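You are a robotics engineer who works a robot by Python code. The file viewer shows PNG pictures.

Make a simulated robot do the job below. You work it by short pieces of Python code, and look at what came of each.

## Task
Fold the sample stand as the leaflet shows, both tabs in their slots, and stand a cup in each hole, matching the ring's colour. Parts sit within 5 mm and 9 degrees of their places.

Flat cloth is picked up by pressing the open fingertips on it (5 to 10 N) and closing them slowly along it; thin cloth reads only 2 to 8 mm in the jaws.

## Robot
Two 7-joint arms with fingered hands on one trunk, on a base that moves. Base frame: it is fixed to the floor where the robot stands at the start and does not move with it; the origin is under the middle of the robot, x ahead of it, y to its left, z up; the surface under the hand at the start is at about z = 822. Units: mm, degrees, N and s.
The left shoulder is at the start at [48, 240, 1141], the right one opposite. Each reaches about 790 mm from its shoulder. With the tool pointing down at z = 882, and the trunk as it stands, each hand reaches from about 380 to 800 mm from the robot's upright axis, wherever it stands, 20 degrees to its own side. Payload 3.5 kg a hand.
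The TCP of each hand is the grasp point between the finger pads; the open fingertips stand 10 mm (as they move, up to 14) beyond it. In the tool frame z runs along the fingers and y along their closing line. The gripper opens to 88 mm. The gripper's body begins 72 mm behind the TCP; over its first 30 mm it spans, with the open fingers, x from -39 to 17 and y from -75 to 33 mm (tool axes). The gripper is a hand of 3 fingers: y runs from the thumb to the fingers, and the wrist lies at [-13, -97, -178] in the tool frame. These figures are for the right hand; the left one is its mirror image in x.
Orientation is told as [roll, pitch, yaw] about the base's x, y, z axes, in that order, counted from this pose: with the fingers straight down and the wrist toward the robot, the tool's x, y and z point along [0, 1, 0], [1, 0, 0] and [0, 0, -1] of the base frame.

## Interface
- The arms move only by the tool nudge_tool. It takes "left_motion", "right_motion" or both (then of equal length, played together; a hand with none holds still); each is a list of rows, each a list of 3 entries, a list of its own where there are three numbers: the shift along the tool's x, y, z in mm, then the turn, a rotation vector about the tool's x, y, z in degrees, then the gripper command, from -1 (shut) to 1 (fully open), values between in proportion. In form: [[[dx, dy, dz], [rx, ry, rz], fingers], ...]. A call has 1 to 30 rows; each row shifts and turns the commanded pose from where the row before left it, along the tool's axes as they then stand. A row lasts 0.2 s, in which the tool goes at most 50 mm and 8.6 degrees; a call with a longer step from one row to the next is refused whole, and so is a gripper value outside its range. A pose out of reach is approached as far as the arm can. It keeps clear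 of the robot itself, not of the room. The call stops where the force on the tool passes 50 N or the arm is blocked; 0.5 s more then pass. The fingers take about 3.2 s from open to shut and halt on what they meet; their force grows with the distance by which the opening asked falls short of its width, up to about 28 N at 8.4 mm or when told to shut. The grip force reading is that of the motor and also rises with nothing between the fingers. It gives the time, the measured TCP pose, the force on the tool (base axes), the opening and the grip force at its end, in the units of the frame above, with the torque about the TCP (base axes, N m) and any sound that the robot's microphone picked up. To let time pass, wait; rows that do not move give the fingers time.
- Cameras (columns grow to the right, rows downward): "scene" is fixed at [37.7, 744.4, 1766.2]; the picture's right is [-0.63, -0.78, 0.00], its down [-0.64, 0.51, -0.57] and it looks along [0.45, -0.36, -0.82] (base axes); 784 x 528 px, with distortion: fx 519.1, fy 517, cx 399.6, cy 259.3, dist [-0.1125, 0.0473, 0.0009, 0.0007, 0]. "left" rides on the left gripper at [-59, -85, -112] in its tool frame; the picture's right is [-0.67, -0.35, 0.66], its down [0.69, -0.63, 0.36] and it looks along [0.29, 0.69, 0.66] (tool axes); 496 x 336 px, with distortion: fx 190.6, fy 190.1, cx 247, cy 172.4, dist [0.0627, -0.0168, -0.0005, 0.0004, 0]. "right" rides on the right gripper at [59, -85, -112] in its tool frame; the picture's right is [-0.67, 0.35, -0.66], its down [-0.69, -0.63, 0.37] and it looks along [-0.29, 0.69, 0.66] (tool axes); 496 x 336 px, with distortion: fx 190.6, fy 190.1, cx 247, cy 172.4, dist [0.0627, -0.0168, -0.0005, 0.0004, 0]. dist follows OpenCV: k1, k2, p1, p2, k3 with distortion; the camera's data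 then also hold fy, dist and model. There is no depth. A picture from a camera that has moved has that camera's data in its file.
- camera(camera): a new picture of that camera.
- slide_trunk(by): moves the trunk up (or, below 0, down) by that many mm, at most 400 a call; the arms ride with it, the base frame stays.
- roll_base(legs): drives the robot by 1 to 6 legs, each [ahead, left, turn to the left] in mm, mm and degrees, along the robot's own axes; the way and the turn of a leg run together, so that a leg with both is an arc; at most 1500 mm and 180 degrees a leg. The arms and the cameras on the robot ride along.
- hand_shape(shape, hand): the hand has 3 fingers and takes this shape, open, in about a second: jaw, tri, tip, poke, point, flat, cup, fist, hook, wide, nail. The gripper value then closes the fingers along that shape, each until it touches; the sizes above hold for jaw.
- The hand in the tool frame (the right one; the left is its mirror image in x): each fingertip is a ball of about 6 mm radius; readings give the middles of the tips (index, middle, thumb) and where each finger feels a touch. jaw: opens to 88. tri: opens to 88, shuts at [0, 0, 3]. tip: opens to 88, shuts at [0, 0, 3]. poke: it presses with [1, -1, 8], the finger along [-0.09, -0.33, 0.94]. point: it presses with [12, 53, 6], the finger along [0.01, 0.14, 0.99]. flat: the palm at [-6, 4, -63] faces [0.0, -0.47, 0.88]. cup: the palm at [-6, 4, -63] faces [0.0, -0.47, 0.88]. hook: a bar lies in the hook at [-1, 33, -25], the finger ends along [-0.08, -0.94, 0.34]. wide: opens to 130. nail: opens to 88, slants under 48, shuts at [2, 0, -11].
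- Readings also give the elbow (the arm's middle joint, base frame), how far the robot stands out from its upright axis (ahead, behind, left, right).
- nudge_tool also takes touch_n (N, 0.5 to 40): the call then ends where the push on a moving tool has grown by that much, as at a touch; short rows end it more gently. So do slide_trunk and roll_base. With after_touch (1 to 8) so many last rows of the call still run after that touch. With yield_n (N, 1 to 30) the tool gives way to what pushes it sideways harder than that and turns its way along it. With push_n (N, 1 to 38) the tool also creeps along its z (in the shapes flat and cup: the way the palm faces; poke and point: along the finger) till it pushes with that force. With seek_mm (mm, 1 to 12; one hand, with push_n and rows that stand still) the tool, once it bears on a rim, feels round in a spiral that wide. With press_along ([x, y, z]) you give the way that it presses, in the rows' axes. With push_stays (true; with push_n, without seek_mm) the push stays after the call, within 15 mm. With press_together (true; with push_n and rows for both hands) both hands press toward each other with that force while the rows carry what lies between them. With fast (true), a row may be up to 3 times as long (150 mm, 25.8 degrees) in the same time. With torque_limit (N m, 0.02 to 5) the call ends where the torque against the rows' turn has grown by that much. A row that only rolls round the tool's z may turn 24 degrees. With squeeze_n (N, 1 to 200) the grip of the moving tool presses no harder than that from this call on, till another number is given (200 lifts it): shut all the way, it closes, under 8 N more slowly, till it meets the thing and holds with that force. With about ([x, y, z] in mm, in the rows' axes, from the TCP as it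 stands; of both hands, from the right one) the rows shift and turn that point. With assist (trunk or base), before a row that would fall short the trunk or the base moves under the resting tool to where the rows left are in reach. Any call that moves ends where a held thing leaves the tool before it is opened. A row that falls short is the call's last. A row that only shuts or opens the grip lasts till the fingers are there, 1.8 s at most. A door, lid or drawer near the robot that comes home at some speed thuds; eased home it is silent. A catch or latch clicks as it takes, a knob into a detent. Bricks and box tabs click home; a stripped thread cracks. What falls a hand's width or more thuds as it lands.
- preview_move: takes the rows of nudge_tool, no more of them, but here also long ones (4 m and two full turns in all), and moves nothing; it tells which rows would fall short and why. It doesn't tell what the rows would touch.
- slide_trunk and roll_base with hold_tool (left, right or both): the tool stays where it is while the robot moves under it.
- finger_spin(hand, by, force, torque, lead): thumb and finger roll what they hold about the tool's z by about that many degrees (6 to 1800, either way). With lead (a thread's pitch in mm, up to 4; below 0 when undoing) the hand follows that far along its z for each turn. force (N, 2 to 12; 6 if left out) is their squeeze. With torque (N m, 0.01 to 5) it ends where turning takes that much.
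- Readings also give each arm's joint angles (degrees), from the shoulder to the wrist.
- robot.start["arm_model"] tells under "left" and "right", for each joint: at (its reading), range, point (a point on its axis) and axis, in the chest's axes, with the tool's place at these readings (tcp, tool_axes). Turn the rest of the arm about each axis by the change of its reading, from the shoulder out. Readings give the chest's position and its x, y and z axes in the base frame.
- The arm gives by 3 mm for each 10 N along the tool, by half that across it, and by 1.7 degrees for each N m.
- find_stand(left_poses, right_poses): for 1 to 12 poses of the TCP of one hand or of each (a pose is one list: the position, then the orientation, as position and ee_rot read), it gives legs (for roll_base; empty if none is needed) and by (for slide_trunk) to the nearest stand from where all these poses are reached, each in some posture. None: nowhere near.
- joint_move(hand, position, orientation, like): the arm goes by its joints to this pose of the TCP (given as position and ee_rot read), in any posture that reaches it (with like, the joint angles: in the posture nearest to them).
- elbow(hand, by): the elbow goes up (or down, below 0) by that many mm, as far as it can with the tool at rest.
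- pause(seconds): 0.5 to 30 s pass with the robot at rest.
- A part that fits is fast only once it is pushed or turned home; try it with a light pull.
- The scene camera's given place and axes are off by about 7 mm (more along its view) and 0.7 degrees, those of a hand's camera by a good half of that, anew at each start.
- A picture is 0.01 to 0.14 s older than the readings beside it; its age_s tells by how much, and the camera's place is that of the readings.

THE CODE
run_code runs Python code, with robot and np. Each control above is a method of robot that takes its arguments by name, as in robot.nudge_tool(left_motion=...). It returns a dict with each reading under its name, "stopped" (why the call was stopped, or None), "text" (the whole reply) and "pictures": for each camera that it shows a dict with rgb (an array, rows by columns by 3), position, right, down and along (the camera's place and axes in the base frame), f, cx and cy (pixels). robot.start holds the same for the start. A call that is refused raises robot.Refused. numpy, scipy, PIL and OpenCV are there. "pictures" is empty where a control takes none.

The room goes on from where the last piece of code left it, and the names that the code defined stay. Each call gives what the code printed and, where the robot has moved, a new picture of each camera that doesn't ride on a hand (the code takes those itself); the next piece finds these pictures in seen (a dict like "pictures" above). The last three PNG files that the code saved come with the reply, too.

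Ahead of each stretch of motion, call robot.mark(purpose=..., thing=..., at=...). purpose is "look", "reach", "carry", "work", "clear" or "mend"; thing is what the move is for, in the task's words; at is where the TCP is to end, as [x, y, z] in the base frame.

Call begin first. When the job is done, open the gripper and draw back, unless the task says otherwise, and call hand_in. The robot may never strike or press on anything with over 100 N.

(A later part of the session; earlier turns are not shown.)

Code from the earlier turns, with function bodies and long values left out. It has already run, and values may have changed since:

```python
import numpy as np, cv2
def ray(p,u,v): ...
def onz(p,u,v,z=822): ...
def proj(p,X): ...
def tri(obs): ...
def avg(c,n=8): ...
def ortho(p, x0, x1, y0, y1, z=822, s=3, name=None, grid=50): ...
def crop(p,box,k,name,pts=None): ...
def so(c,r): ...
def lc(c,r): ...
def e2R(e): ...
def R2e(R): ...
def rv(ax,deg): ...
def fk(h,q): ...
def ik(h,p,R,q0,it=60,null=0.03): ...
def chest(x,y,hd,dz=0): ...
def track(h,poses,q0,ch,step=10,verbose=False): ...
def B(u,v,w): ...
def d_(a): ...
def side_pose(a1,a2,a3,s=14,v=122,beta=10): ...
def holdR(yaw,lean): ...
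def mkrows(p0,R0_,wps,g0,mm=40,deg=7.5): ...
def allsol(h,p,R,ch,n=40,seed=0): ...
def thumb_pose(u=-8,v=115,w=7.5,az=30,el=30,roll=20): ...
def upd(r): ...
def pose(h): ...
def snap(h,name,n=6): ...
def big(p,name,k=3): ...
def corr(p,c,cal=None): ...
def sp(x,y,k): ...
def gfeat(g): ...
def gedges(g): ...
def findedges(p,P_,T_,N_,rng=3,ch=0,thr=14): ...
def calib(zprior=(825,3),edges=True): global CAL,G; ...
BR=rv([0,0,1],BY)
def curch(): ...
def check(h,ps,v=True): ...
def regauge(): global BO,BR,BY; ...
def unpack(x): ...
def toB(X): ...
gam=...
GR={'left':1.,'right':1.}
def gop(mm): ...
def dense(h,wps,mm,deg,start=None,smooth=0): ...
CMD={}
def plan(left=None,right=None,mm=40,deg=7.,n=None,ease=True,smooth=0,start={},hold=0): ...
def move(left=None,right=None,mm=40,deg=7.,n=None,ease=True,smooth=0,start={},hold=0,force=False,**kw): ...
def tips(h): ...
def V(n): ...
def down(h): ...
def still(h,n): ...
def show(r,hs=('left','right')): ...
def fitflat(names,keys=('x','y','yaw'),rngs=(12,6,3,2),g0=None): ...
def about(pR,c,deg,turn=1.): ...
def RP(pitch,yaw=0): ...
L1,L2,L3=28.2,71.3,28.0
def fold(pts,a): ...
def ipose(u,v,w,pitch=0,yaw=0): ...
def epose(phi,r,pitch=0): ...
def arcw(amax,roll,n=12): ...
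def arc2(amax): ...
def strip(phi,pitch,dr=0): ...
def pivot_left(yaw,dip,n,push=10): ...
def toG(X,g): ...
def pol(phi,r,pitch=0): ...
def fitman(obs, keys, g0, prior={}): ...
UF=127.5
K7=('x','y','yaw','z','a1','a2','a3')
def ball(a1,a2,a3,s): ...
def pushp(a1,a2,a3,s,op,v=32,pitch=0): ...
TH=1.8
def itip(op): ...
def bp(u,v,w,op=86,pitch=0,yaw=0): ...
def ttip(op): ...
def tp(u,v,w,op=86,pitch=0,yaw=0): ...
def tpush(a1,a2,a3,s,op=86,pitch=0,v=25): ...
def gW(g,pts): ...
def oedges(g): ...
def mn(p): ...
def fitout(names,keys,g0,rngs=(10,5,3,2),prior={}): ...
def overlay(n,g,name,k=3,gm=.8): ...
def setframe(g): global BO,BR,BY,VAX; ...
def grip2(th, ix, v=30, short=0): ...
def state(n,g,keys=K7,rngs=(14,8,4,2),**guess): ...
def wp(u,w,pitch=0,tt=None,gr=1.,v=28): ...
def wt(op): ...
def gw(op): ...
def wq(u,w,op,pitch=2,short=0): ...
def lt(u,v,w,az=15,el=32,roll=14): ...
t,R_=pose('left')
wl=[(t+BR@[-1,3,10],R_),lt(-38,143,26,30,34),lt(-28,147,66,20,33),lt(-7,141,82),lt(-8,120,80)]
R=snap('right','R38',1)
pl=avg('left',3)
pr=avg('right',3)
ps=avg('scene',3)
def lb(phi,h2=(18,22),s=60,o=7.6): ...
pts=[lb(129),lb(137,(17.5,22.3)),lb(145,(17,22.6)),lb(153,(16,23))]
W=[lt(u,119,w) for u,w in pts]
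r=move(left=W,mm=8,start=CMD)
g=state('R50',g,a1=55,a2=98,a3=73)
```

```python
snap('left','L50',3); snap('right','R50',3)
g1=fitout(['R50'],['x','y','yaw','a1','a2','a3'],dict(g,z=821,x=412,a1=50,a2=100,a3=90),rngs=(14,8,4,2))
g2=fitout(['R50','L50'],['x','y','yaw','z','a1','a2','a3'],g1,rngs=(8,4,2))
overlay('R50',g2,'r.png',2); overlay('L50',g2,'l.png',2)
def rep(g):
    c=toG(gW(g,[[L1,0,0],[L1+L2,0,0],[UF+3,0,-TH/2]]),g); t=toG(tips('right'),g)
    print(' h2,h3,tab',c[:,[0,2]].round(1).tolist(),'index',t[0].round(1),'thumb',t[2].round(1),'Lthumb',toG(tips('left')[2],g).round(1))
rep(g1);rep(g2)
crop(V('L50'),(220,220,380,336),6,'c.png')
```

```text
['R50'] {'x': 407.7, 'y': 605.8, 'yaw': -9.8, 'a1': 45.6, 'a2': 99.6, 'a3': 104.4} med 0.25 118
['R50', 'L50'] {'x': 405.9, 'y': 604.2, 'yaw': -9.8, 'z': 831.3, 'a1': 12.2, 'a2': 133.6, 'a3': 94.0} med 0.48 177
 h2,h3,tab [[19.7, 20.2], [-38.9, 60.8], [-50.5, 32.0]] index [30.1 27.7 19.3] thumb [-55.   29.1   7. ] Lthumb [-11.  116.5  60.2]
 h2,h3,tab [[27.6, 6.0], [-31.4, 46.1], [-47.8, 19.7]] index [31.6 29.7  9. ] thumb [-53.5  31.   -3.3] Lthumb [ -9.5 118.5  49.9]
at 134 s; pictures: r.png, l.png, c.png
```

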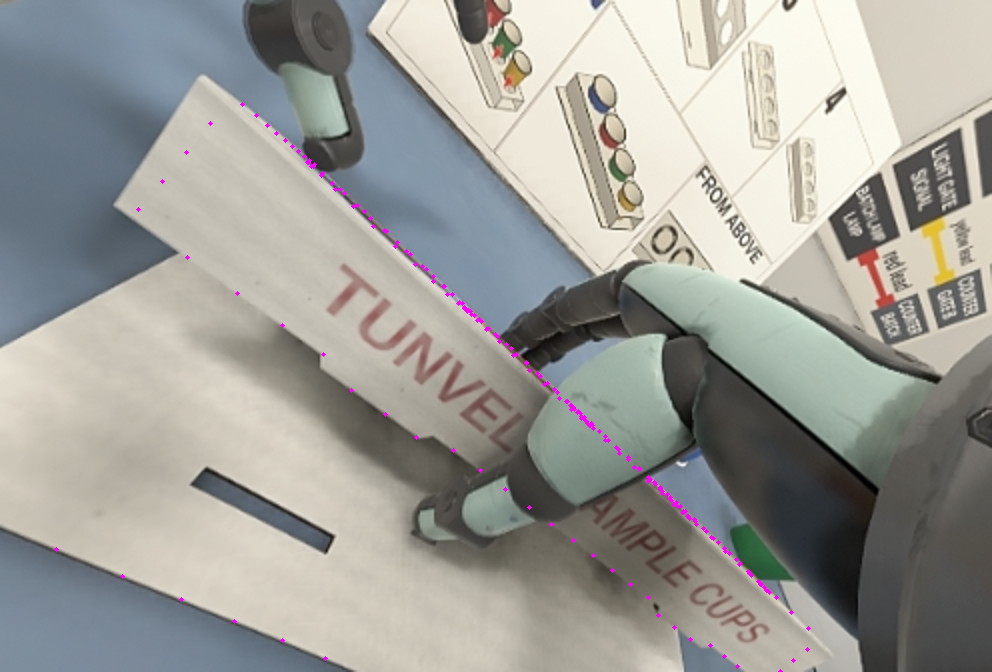

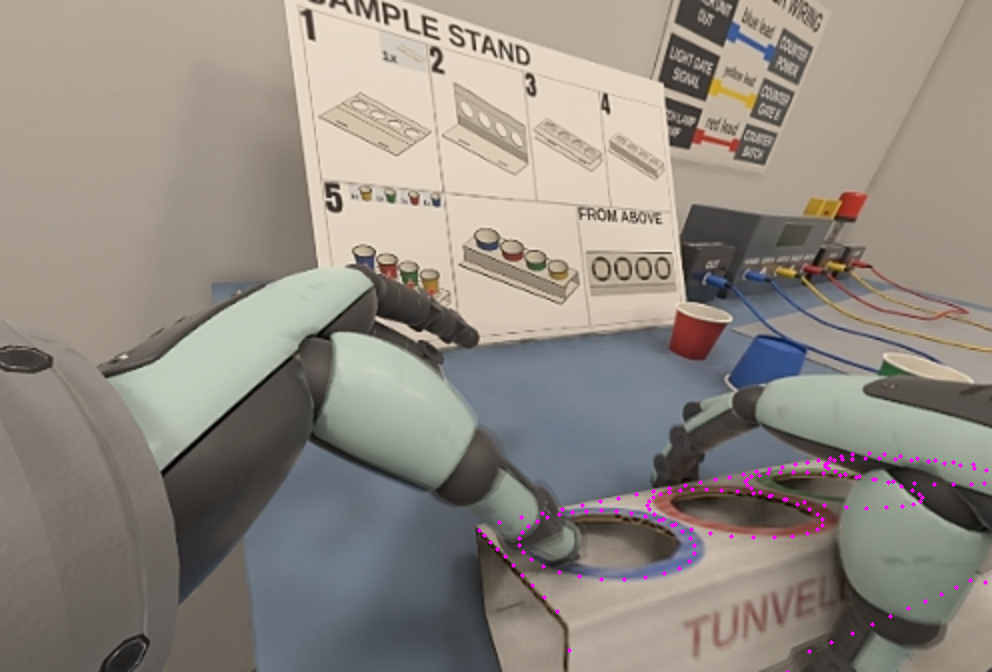

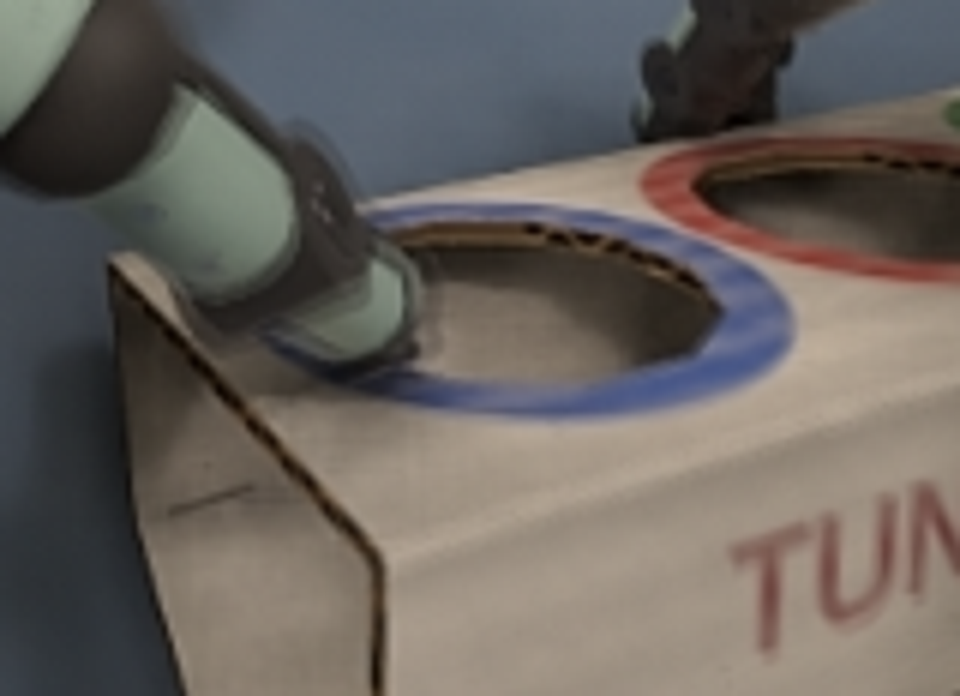

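```python
K6=['x','y','yaw','a1','a2','a3']
g=state('R51',dict(g1,z=821),keys=K6); setframe(g)
tl=toB(tips('left')[2]); h2=L1*d_(g['a1']); phi=g['a1']+g['a2']
s=float((tl-h2)@d_(phi)); print('s',s,phi,tl)
assert 30<s<66 and 130<phi<170 and abs(g['x']-407)<12
vv=max(tl[1],117)+1
pts=[lb((phi+170)/2,(h2[0]-1,h2[2]+1),s,5.5),lb((phi+2*170)/3+2,(h2[0]-2.5,h2[2]+2),s,5.5),lb(171,(14,24),s,5.5)]
WL=[lt(u,vv,w) for u,w in pts]
pR,RR=CMD['right']
tr=toB(tips('right')[2]); vr=tr[1]
e=wp(-82,9,8,wt(94),gw(94),v=vr)
WR=[(pR,RR,GR['right']),(pR+[0,0,3],RR,gw(82)),e]
print(np.round(pts,1),pR.round(1),e[0].round(1))
robot.mark(purpose='work',thing='sample stand top panel',at=WL[-1][0].round().tolist())
r=move(left=WL,right=WR,mm=6,start=CMD)
show(r,['left','right'])
g=state('R52',g,keys=K6,a1=58,a2=110,a3=72)
overlay('R52',g,'r.png',2)
snap('left','L52',1); overlay('L52',g,'l.png',2)
```

```text
['R51'] {'x': 407.7, 'y': 606.0, 'yaw': -9.8, 'a1': 41.6, 'a2': 103.5, 'a3': 101.7} med 0.29 118
 h2,h3,tab [[21.1, 18.7], [-37.3, 59.6], [-50.4, 31.5]] index [30.2 27.6 19.3] thumb [-54.9  28.9   7. ] s 55.2 Lthumb [-10.9 116.4  60.2]
s 50.002913756741066 145.029063563369 [-10.92 116.38  60.18]
[[-24.   43.9]
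 [-27.8  40. ]
 [-34.5  37.3]] [411.5 630.3 831.8] [383.6 639.5 836.9]
t 138.2 stopped: None
L posit=[442.2, 726.2, 869.1] ee_ro=[-57.3, -12.3, -2.4] force=[0.2, 0.6, 2.3] ft_to=[0.04, 0.15, -0.02] width=77.5 gripp=0.0 finge=[[-1.3, 48.1, 1.3], [7.7, -3.9, -40.0], [-1.1, -50.5, 1.4]] joint=[3.5, 48.6, -7.2, 111.2, 106.5, -38.4, 16.3]
R posit=[371.5, 640.0, 837.8] ee_ro=[-0.1, -12.8, -9.6] force=[0.2, -0.5, 2.0] ft_to=[0.01, 0.1, -0.03] width=98.5 gripp=0.1 finge=[[4.3, 51.3, 1.4], [-9.1, 52.6, 1.9], [-0.1, -58.2, -2.5]] joint=[107.6, -4.7, -105.1, 93.9, -163.8, 112.9, -76.8]
   left_touch : [None, None, [5.0, -56.2, 4.3]]
   right_touch : [[4.5, 45.0, -0.4], None, [0.4, -59.0, 1.7]]
['R52'] {'x': 400.4, 'y': 607.6, 'yaw': -11.6, 'a1': 45.7, 'a2': 126.4, 'a3': 107.9} med 0.79 81
 h2,h3,tab [[19.7, 20.2], [-50.9, 29.9], [-46.4, -0.8]] index [15.3 32.  26.8] thumb [-92.1  23.9   6.3] s 16.1 Lthumb [-31.4 115.   37.5]
at 139 s; pictures: scene, r.png, l.png
```

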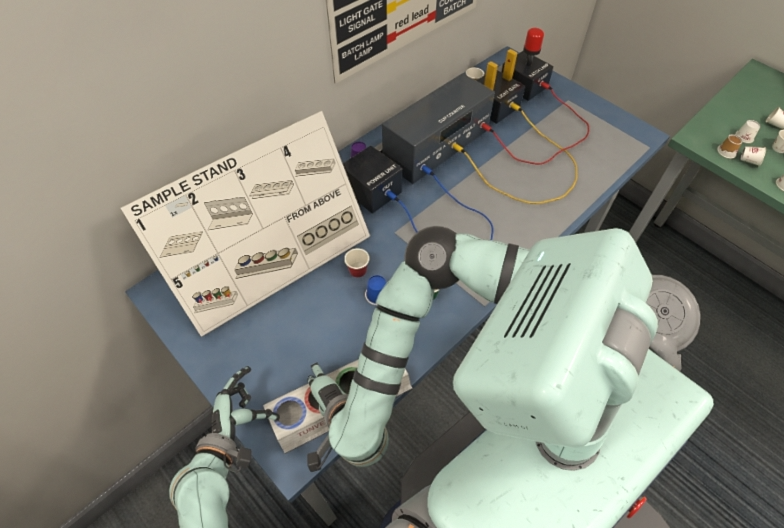

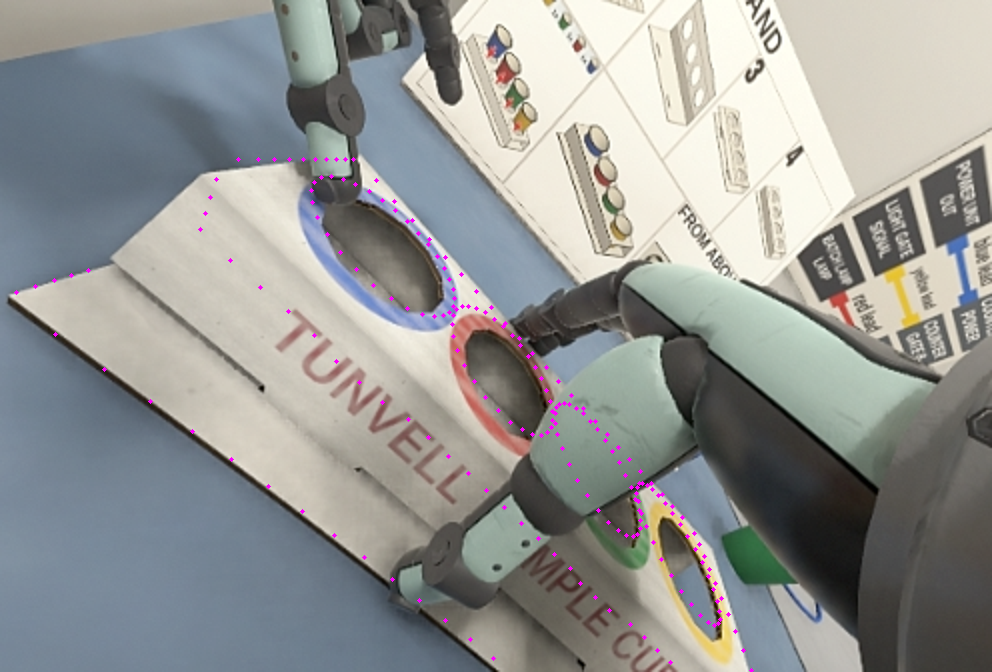

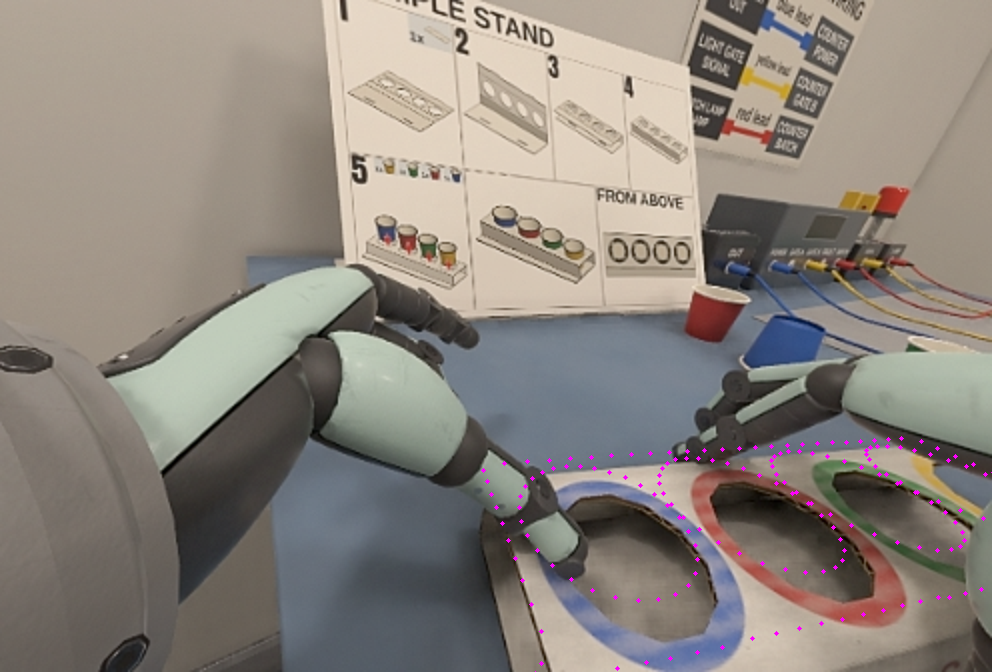

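```python
snap('right','R53',2); snap('left','L53',2)
for a in [(65,110,65),(75,103,62)]:
    g1=fitout(['R53'],K6,dict(g,a1=a[0],a2=a[1],a3=a[2]),rngs=(10,6,4,2)); rep(g1)
g2=fitout(['R53','L53'],K7,g1,rngs=(6,4,2)); rep(g2)
overlay('R53',g2,'r.png',2); overlay('L53',g2,'l.png',2)
crop(V('R53'),(40,110,330,336),4,'c.png')
print(r['text'][-300:])
```

```text
['R53'] {'x': 405.2, 'y': 607.0, 'yaw': -11.2, 'a1': 94.5, 'a2': 83.2, 'a3': 74.0} med 0.59 143
 h2,h3,tab [[-2.2, 28.1], [-73.4, 31.0], [-84.1, 1.9]] index [10.7 31.5 26.8] thumb [-96.8  24.2   6.3] Lthumb [-35.4 114.8  37.5]
['R53'] {'x': 405.2, 'y': 607.0, 'yaw': -11.2, 'a1': 94.4, 'a2': 83.3, 'a3': 73.9} med 0.62 142
 h2,h3,tab [[-2.2, 28.1], [-73.4, 31.0], [-84.0, 1.8]] index [10.7 31.5 26.8] thumb [-96.8  24.2   6.3] Lthumb [-35.4 114.8  37.5]
['R53', 'L53'] {'x': 404.6, 'y': 607.2, 'yaw': -11.1, 'z': 822.5, 'a1': 93.0, 'a2': 86.0, 'a3': 73.2} med 0.36 239
 h2,h3,tab [[-1.5, 28.2], [-72.8, 29.3], [-83.1, 0.1]] index [11.4 31.5 25.3] thumb [-96.1  24.2   4.9] Lthumb [-34.6 114.8  36.1]
the tool's z of: [0.0, -50.0]
trunk travel left (down, up): [-221.0, 233.0]
robot x, y, heading: [-6.8, 509.1, 0.2]
stands out: [507.0, 264.0, 541.0, 314.0]
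chest position: [7.4, 508.7, 1144.0]
chest axes: [[0.9891, 0.0036, -0.1472], [-0.0039, 1.0, -0.0017], [0.1472, 0.0023, 0.9891]]
stops so far: 1
at 142 s; pictures: r.png, l.png, c.png
```

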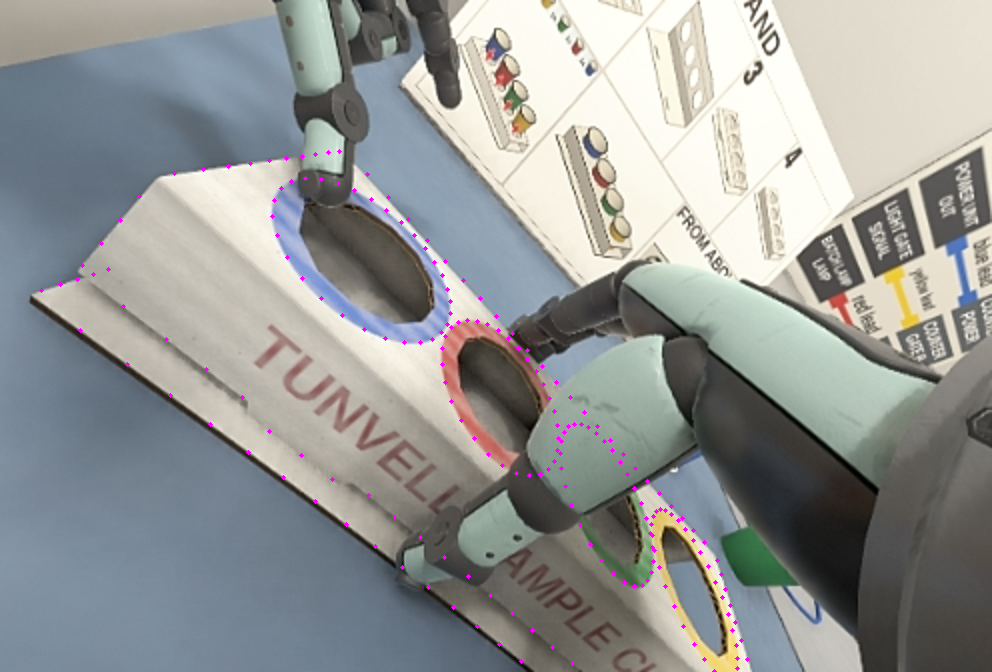

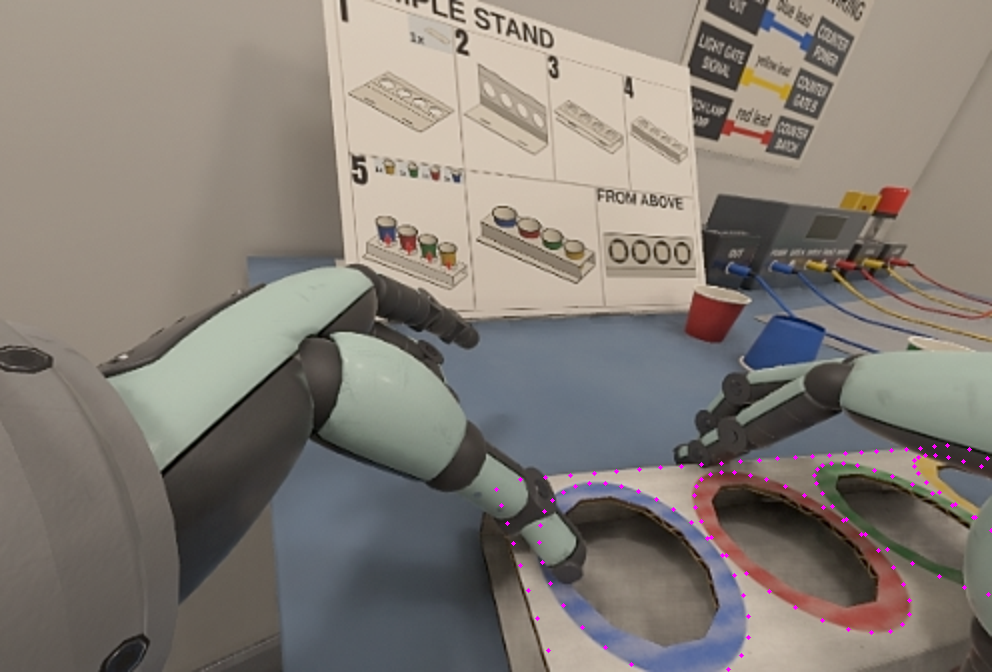

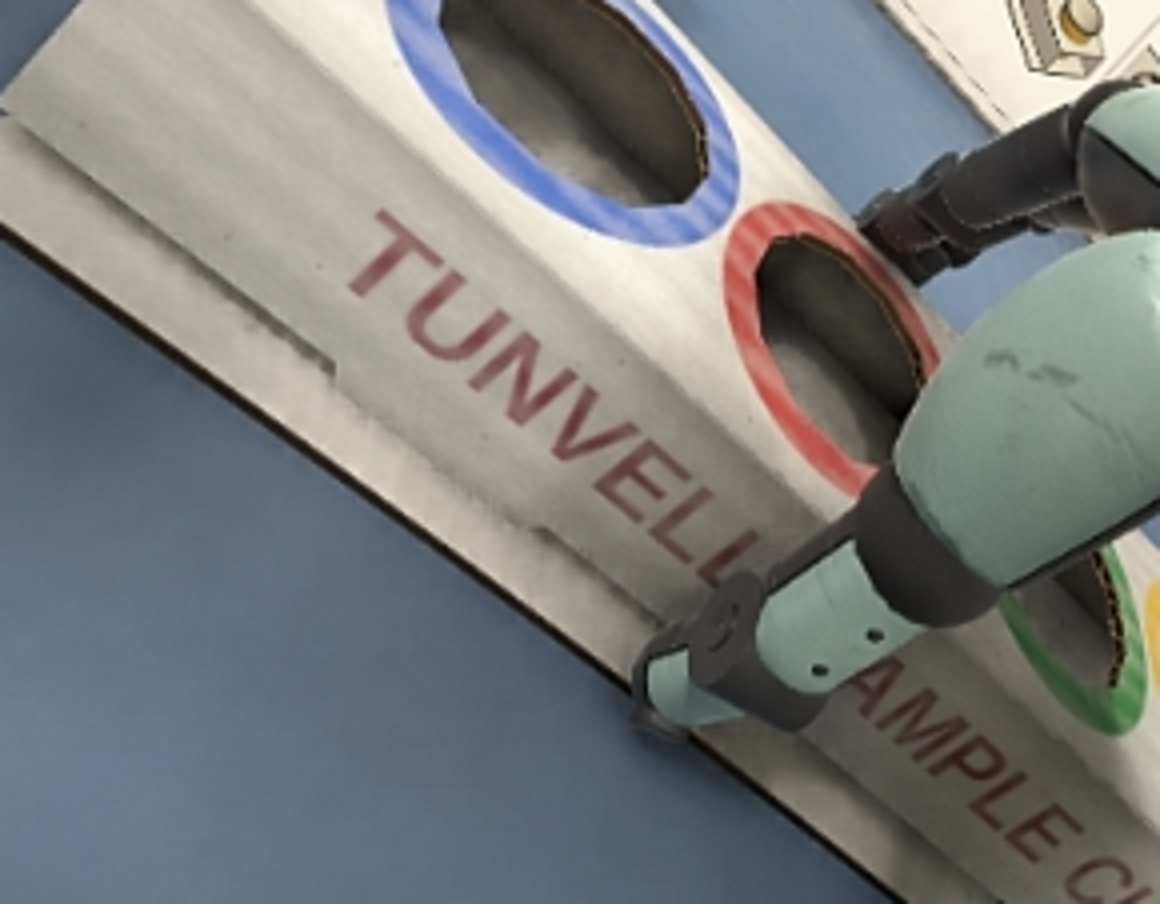

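```python
g=state('R54',dict(g2,z=822),keys=K6,rngs=(10,6,4,2)); setframe(g)
tab=toG(gW(g,[[UF+3,0,-TH/2]]),g)[0]; h2=L1*d_(g['a1'])
assert -90<tab[0]<-72 and 70<g['a1']<112
tr=toB(tips('right')[2]); vr=tr[1]
pR,RR=pose('right')
e=wp(h2[0]*0.5-78.3,11,9,wt(74),gw(72),v=vr)
m=(e[0]*0.6+pR*0.4); m[2]=max(m[2],pR[2]+4)
WR=[(pR+[0,0,4],RR,GR['right']),(m,e[1],gw(86)),e]
print(pR.round(1),m.round(1),e[0].round(1))
robot.mark(purpose='work',thing='sample stand front wall tabs',at=e[0].round().tolist())
r=move(right=WR,mm=4,deg=3,hold=2)
show(r,['left','right']); print([l for l in r['text'].split('\n') if 'sound' in l.lower() or 'click' in l.lower()])
g=state('R55',g,keys=K6,rngs=(10,6,4,2),a1=88,a2=90,a3=88)
overlay('R55',g,'r.png',2)
crop(V('R55'),(40,110,330,336),4,'c.png')
```

```text
['R54'] {'x': 404.8, 'y': 607.1, 'yaw': -11.1, 'a1': 94.3, 'a2': 84.2, 'a3': 74.4} med 0.12 144
 h2,h3,tab [[-2.1, 28.1], [-73.4, 30.0], [-83.4, 0.6]] index [11.1 31.5 25.8] thumb [-96.3  24.2   5.3] s 30.3 Lthumb [-34.9 114.8  36.5]
[371.5 640.  837.8] [372.4 638.8 841.8] [373.1 638.  841.5]
t 145.6 stopped: None
L posit=[442.2, 725.8, 869.6] ee_ro=[-57.4, -12.2, -2.3] force=[1.1, -1.3, 2.9] ft_to=[-0.04, 0.2, 0.06] width=77.5 gripp=0.0 finge=[[-1.3, 48.1, 1.3], [7.7, -3.9, -40.0], [-0.2, -52.2, -2.9]] joint=[3.5, 48.7, -7.4, 111.4, 106.1, -38.2, 16.8]
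R posit=[374.7, 638.8, 842.0] ee_ro=[0.0, -9.0, -11.0] force=[-1.9, 0.7, 1.2] ft_to=[0.02, 0.2, 0.03] width=73.4 gripp=10.2 finge=[[4.1, 39.3, 3.2], [-9.4, 40.2, 3.7], [0.4, -47.6, 1.8]] joint=[106.6, -2.0, -102.6, 94.1, -161.3, 111.0, -78.2]
   left_mean force : [0.08, -1.16, 3.21]
   left_touch : [None, None, [4.5, -59.0, -1.0]]
   right_mean force : [0.04, 0.93, 1.27]
   right_touch : [[5.6, 36.5, 1.4], [-9.1, 36.0, 3.4], [0.5, -42.4, 3.8]]
[]
['R55'] {'x': 406.5, 'y': 607.0, 'yaw': -9.9, 'a1': 93.0, 'a2': 85.4, 'a3': 82.2} med 0.15 143
 h2,h3,tab [[-1.5, 28.2], [-72.8, 30.1], [-78.7, -0.3]] index [ 2.6 29.2 23. ] thumb [-83.5  27.2  10.8] s 20.9 Lthumb [-36.4 118.7  38.3]
at 146 s; pictures: scene, r.png, c.png
```

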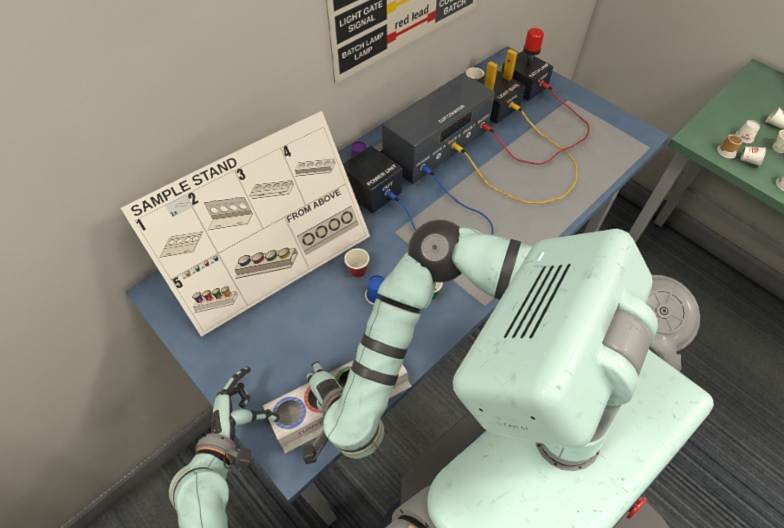

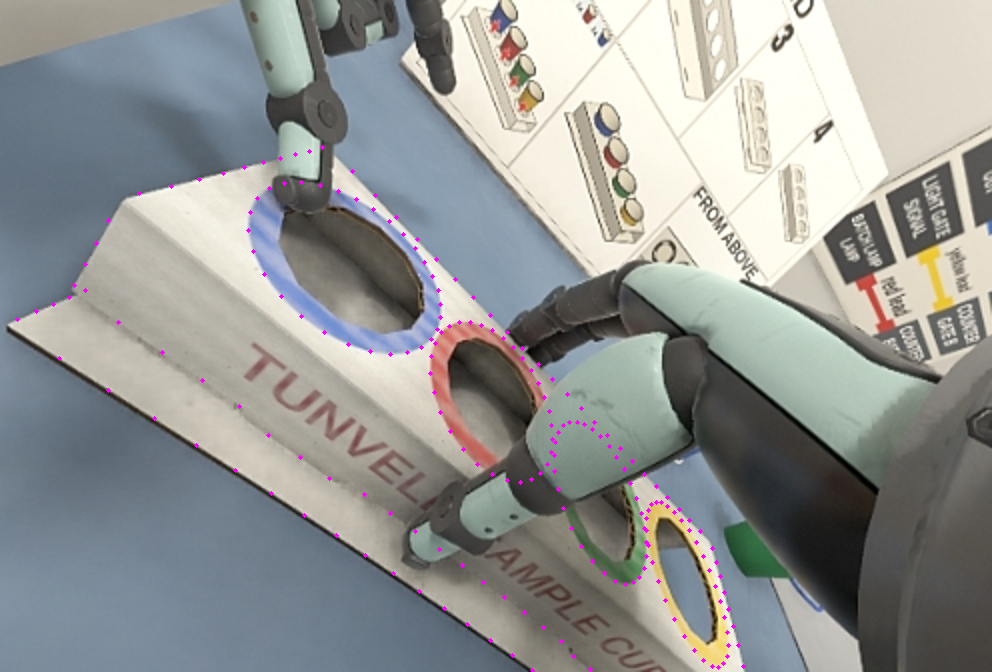

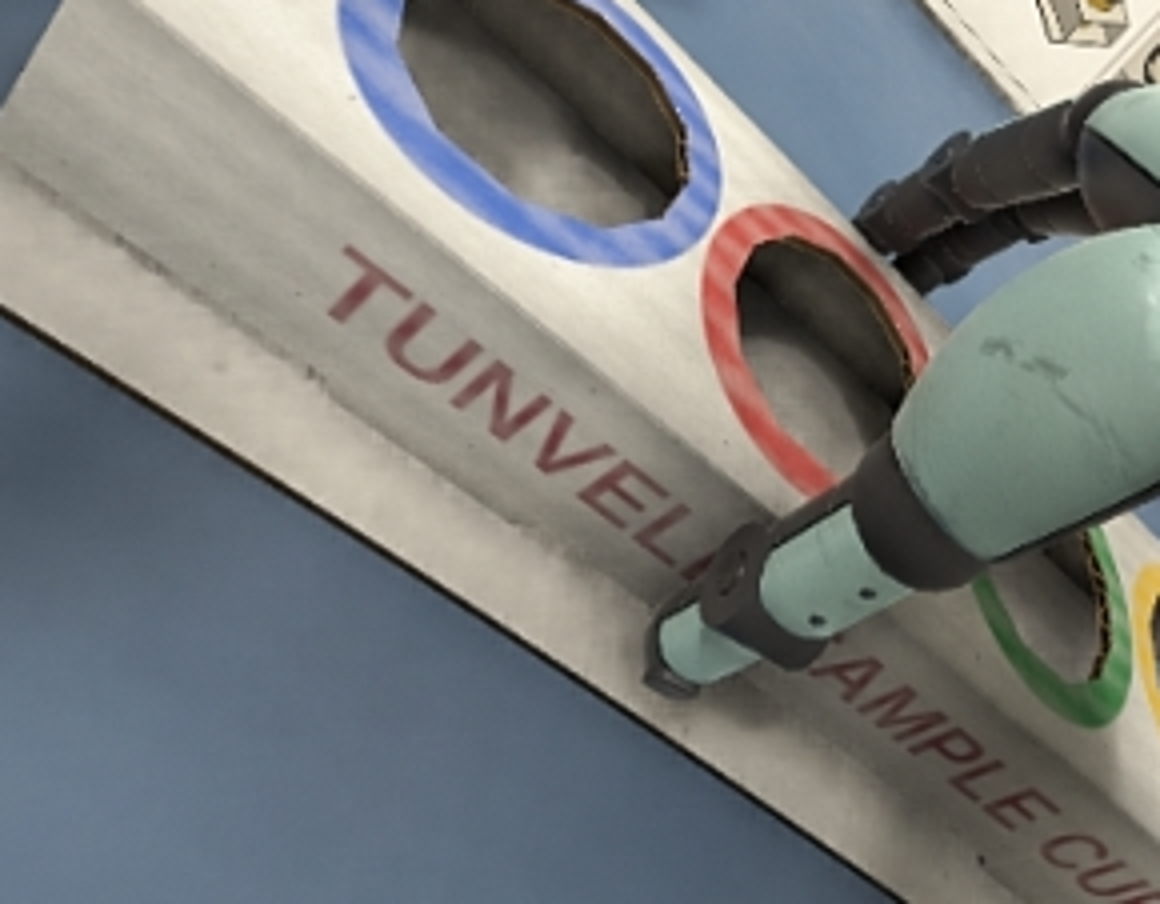

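```python
def snd(r): return [l for l in r['text'].split('\n') if 'sound' in l.lower() or 'click' in l.lower() or 'heard' in l.lower()]
robot.mark(purpose='work',thing='sample stand front wall tabs',at=pose('right')[0].round().tolist())
def grip(h,gv,n=1,**kw):
    r=upd(robot.nudge_tool(**{h+'_motion':[[[0,0,0],[0,0,0],float(gv)]]*n},**kw)); GR[h]=float(gv); return r
r=grip('right',gw(65),2)
show(r,['left','right']); print(snd(r))
g=state('R56',g,keys=K6,rngs=(10,6,4,2),a3=88)
overlay('R56',g,'r.png',2)
crop(V('R56'),(0,110,330,336),4,'c.png')
```

```text
t 146.8 stopped: None
L posit=[442.4, 725.8, 869.5] ee_ro=[-57.4, -12.2, -2.3] force=[1.1, -0.4, 2.8] ft_to=[0.0, 0.15, 0.06] width=77.5 gripp=0.0 finge=[[-1.3, 48.1, 1.3], [7.7, -3.9, -40.0], [-0.2, -52.2, -2.9]] joint=[3.5, 48.7, -7.3, 111.4, 106.1, -38.2, 16.8]
R posit=[375.4, 639.1, 841.6] ee_ro=[0.1, -9.3, -10.9] force=[-0.1, -0.5, -0.2] ft_to=[-0.04, 0.04, -0.03] width=71.1 gripp=21.4 finge=[[4.7, 38.4, 2.6], [-8.9, 38.9, 3.9], [0.8, -42.6, 3.2]] joint=[106.7, -2.3, -102.9, 94.0, -161.5, 111.2, -78.1]
   left_mean force : [0.67, -0.28, 3.46]
   left_touch : [None, None, [5.2, -59.1, -1.0]]
   right_mean force : [0.31, 0.25, 0.03]
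   right_touch : [[5.3, 35.6, -0.2], [-9.1, 35.3, 3.1], [1.4, -36.0, -15.6]]
[]
['R56'] {'x': 404.7, 'y': 606.1, 'yaw': -10.3, 'a1': 88.3, 'a2': 90.1, 'a3': 93.5} med 0.13 144
 h2,h3,tab [[0.8, 28.2], [-70.4, 30.1], [-70.3, -0.9]] index [ 3.7 31.5 23.2] thumb [-76.2  28.5   9.6] s 20.4 Lthumb [-35.4 119.7  38.2]
at 147 s; pictures: scene, r.png, c.png
```

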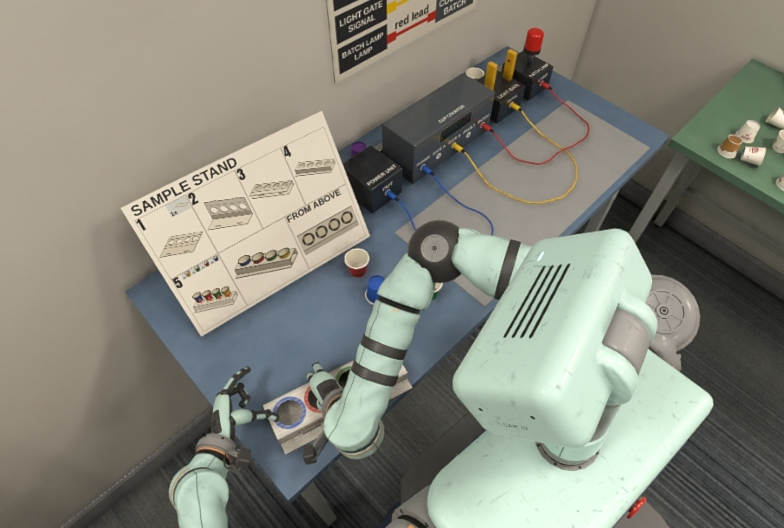

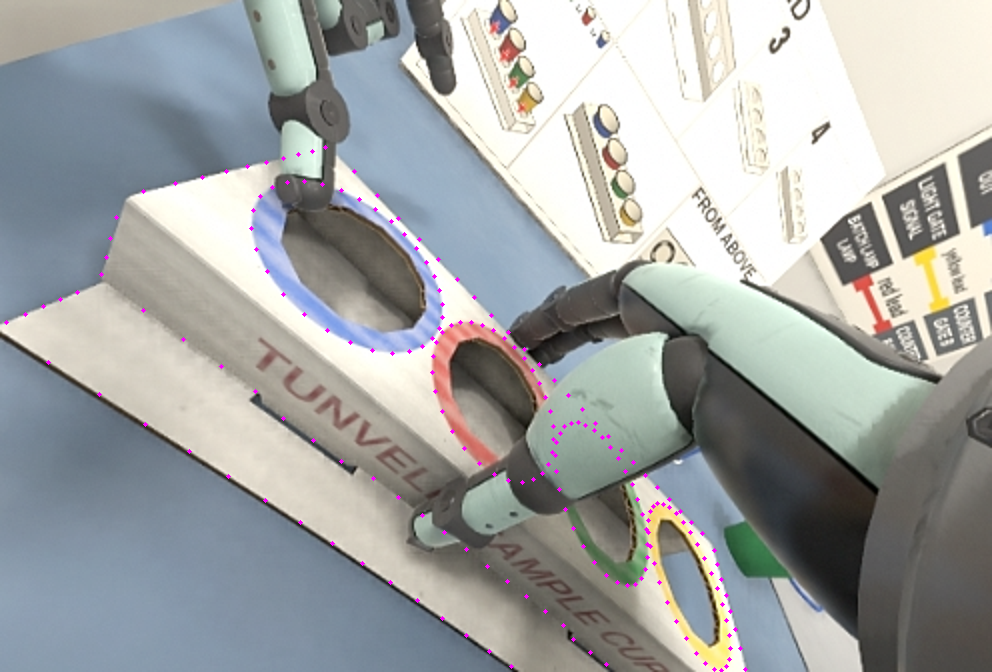

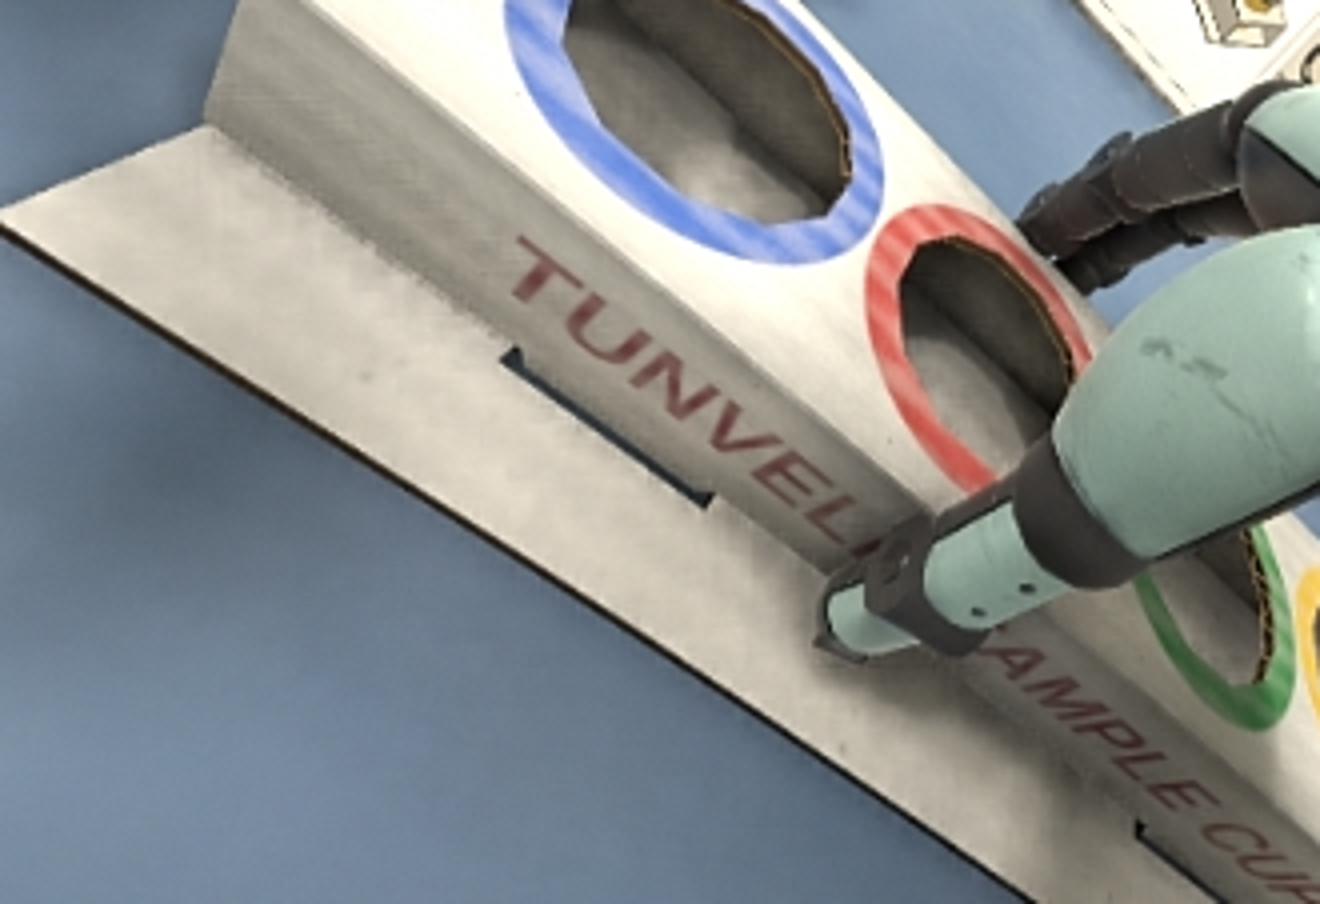

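```python
print(r['text'][:200]); print([k for k in r.keys()])
p0=pose('right')[0]
robot.mark(purpose='work',thing='sample stand tabs into slots',at=(p0+[0,0,-3]).round().tolist())
r=upd(robot.nudge_tool(right_motion=[[[0,0,0],[0,0,0],GR['right']]]*6,push_n=12,press_along=down('right')))
show(r,['left','right']); print(snd(r)); print(r['text'][:300])
g=state('R57',g,keys=K6,rngs=(6,4,2))
overlay('R57',g,'r.png',2)
crop(V('R57'),(0,110,330,336),4,'c.png')
```

```text
t: 146.8
left_position: [442.4, 725.8, 869.5]
left_ee_rot: [-57.4, -12.2, -2.3]
left_force: [1.1, -0.4, 2.8]
left_mean force: [0.67, -0.28, 3.46]
left_ft_torque: [0.0, 0.15, 0.06]
left_width: 77.5
lef
['stopped', 'text', 't', 'left_position', 'left_ee_rot', 'left_force', 'left_mean force', 'left_ft_torque', 'left_width', 'left_gripper_force', 'left_shape', 'left_fingertips', 'left_touch', 'left_joint angles', 'left_elbow', 'right_position', 'right_ee_rot', 'right_force', 'right_mean force', 'right_ft_torque', 'right_width', 'right_gripper_force', 'right_shape', 'right_fingertips', 'right_touch', 'right_joint angles', 'right_elbow', "right joints allow a turn about the tool's z of", 'trunk travel left (down, up)', 'robot x, y, heading', 'stands out', 'chest position', 'chest axes', 'stops so far', 'pictures']
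t 148.7 stopped: None
L posit=[442.6, 727.6, 869.2] ee_ro=[-57.4, -12.3, -2.4] force=[-1.2, -0.9, 1.8] ft_to=[0.0, 0.1, 0.06] width=77.5 gripp=0.0 finge=[[-1.3, 48.1, 1.3], [7.7, -3.9, -40.0], [0.5, -53.5, -2.4]] joint=[3.5, 48.5, -7.4, 111.2, 106.2, -38.2, 16.5]
R posit=[373.7, 638.8, 840.2] ee_ro=[0.1, -9.7, -10.9] force=[-0.7, 0.8, 11.5] ft_to=[-0.02, -0.09, -0.03] width=71.7 gripp=22.2 finge=[[4.7, 38.4, 2.6], [-8.9, 38.9, 3.9], [-0.2, -41.9, 3.6]] joint=[106.5, -2.7, -103.3, 93.6, -161.8, 111.1, -77.7]
   left_mean force : [0.13, -0.86, 1.89]
   left_touch : [None, None, [6.8, -56.7, -0.8]]
   right_mean force : [-0.21, 0.99, 9.29]
   right_touch : [[5.0, 35.7, 0.1], [-8.9, 34.7, 3.5], [1.1, -34.9, -16.5]]
   heard : click, click
['heard: click, click']
t: 148.7
left_position: [442.6, 727.6, 869.2]
left_ee_rot: [-57.4, -12.3, -2.4]
left_force: [-1.2, -0.9, 1.8]
left_mean force: [0.13, -0.86, 1.89]
left_ft_torque: [0.0, 0.1, 0.06]
left_width: 77.5
left_gripper_force: 0.0
left_shape: tip
left_fingertips: [[-1.3, 48.1, 1.3], [7.7, -3.9, -40.0], [0.5, 
['R57'] {'x': 404.6, 'y': 607.1, 'yaw': -10.4, 'a1': 89.3, 'a2': 90.1, 'a3': 93.9} med 0.09 143
 h2,h3,tab [[0.4, 28.2], [-70.9, 29.0], [-70.0, -2.0]] index [ 2.3 29.9 22.1] thumb [-76.8  25.8   7.6] s 21.0 Lthumb [-36.5 120.3  36.7]
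at 149 s; pictures: scene, r.png, c.png
```

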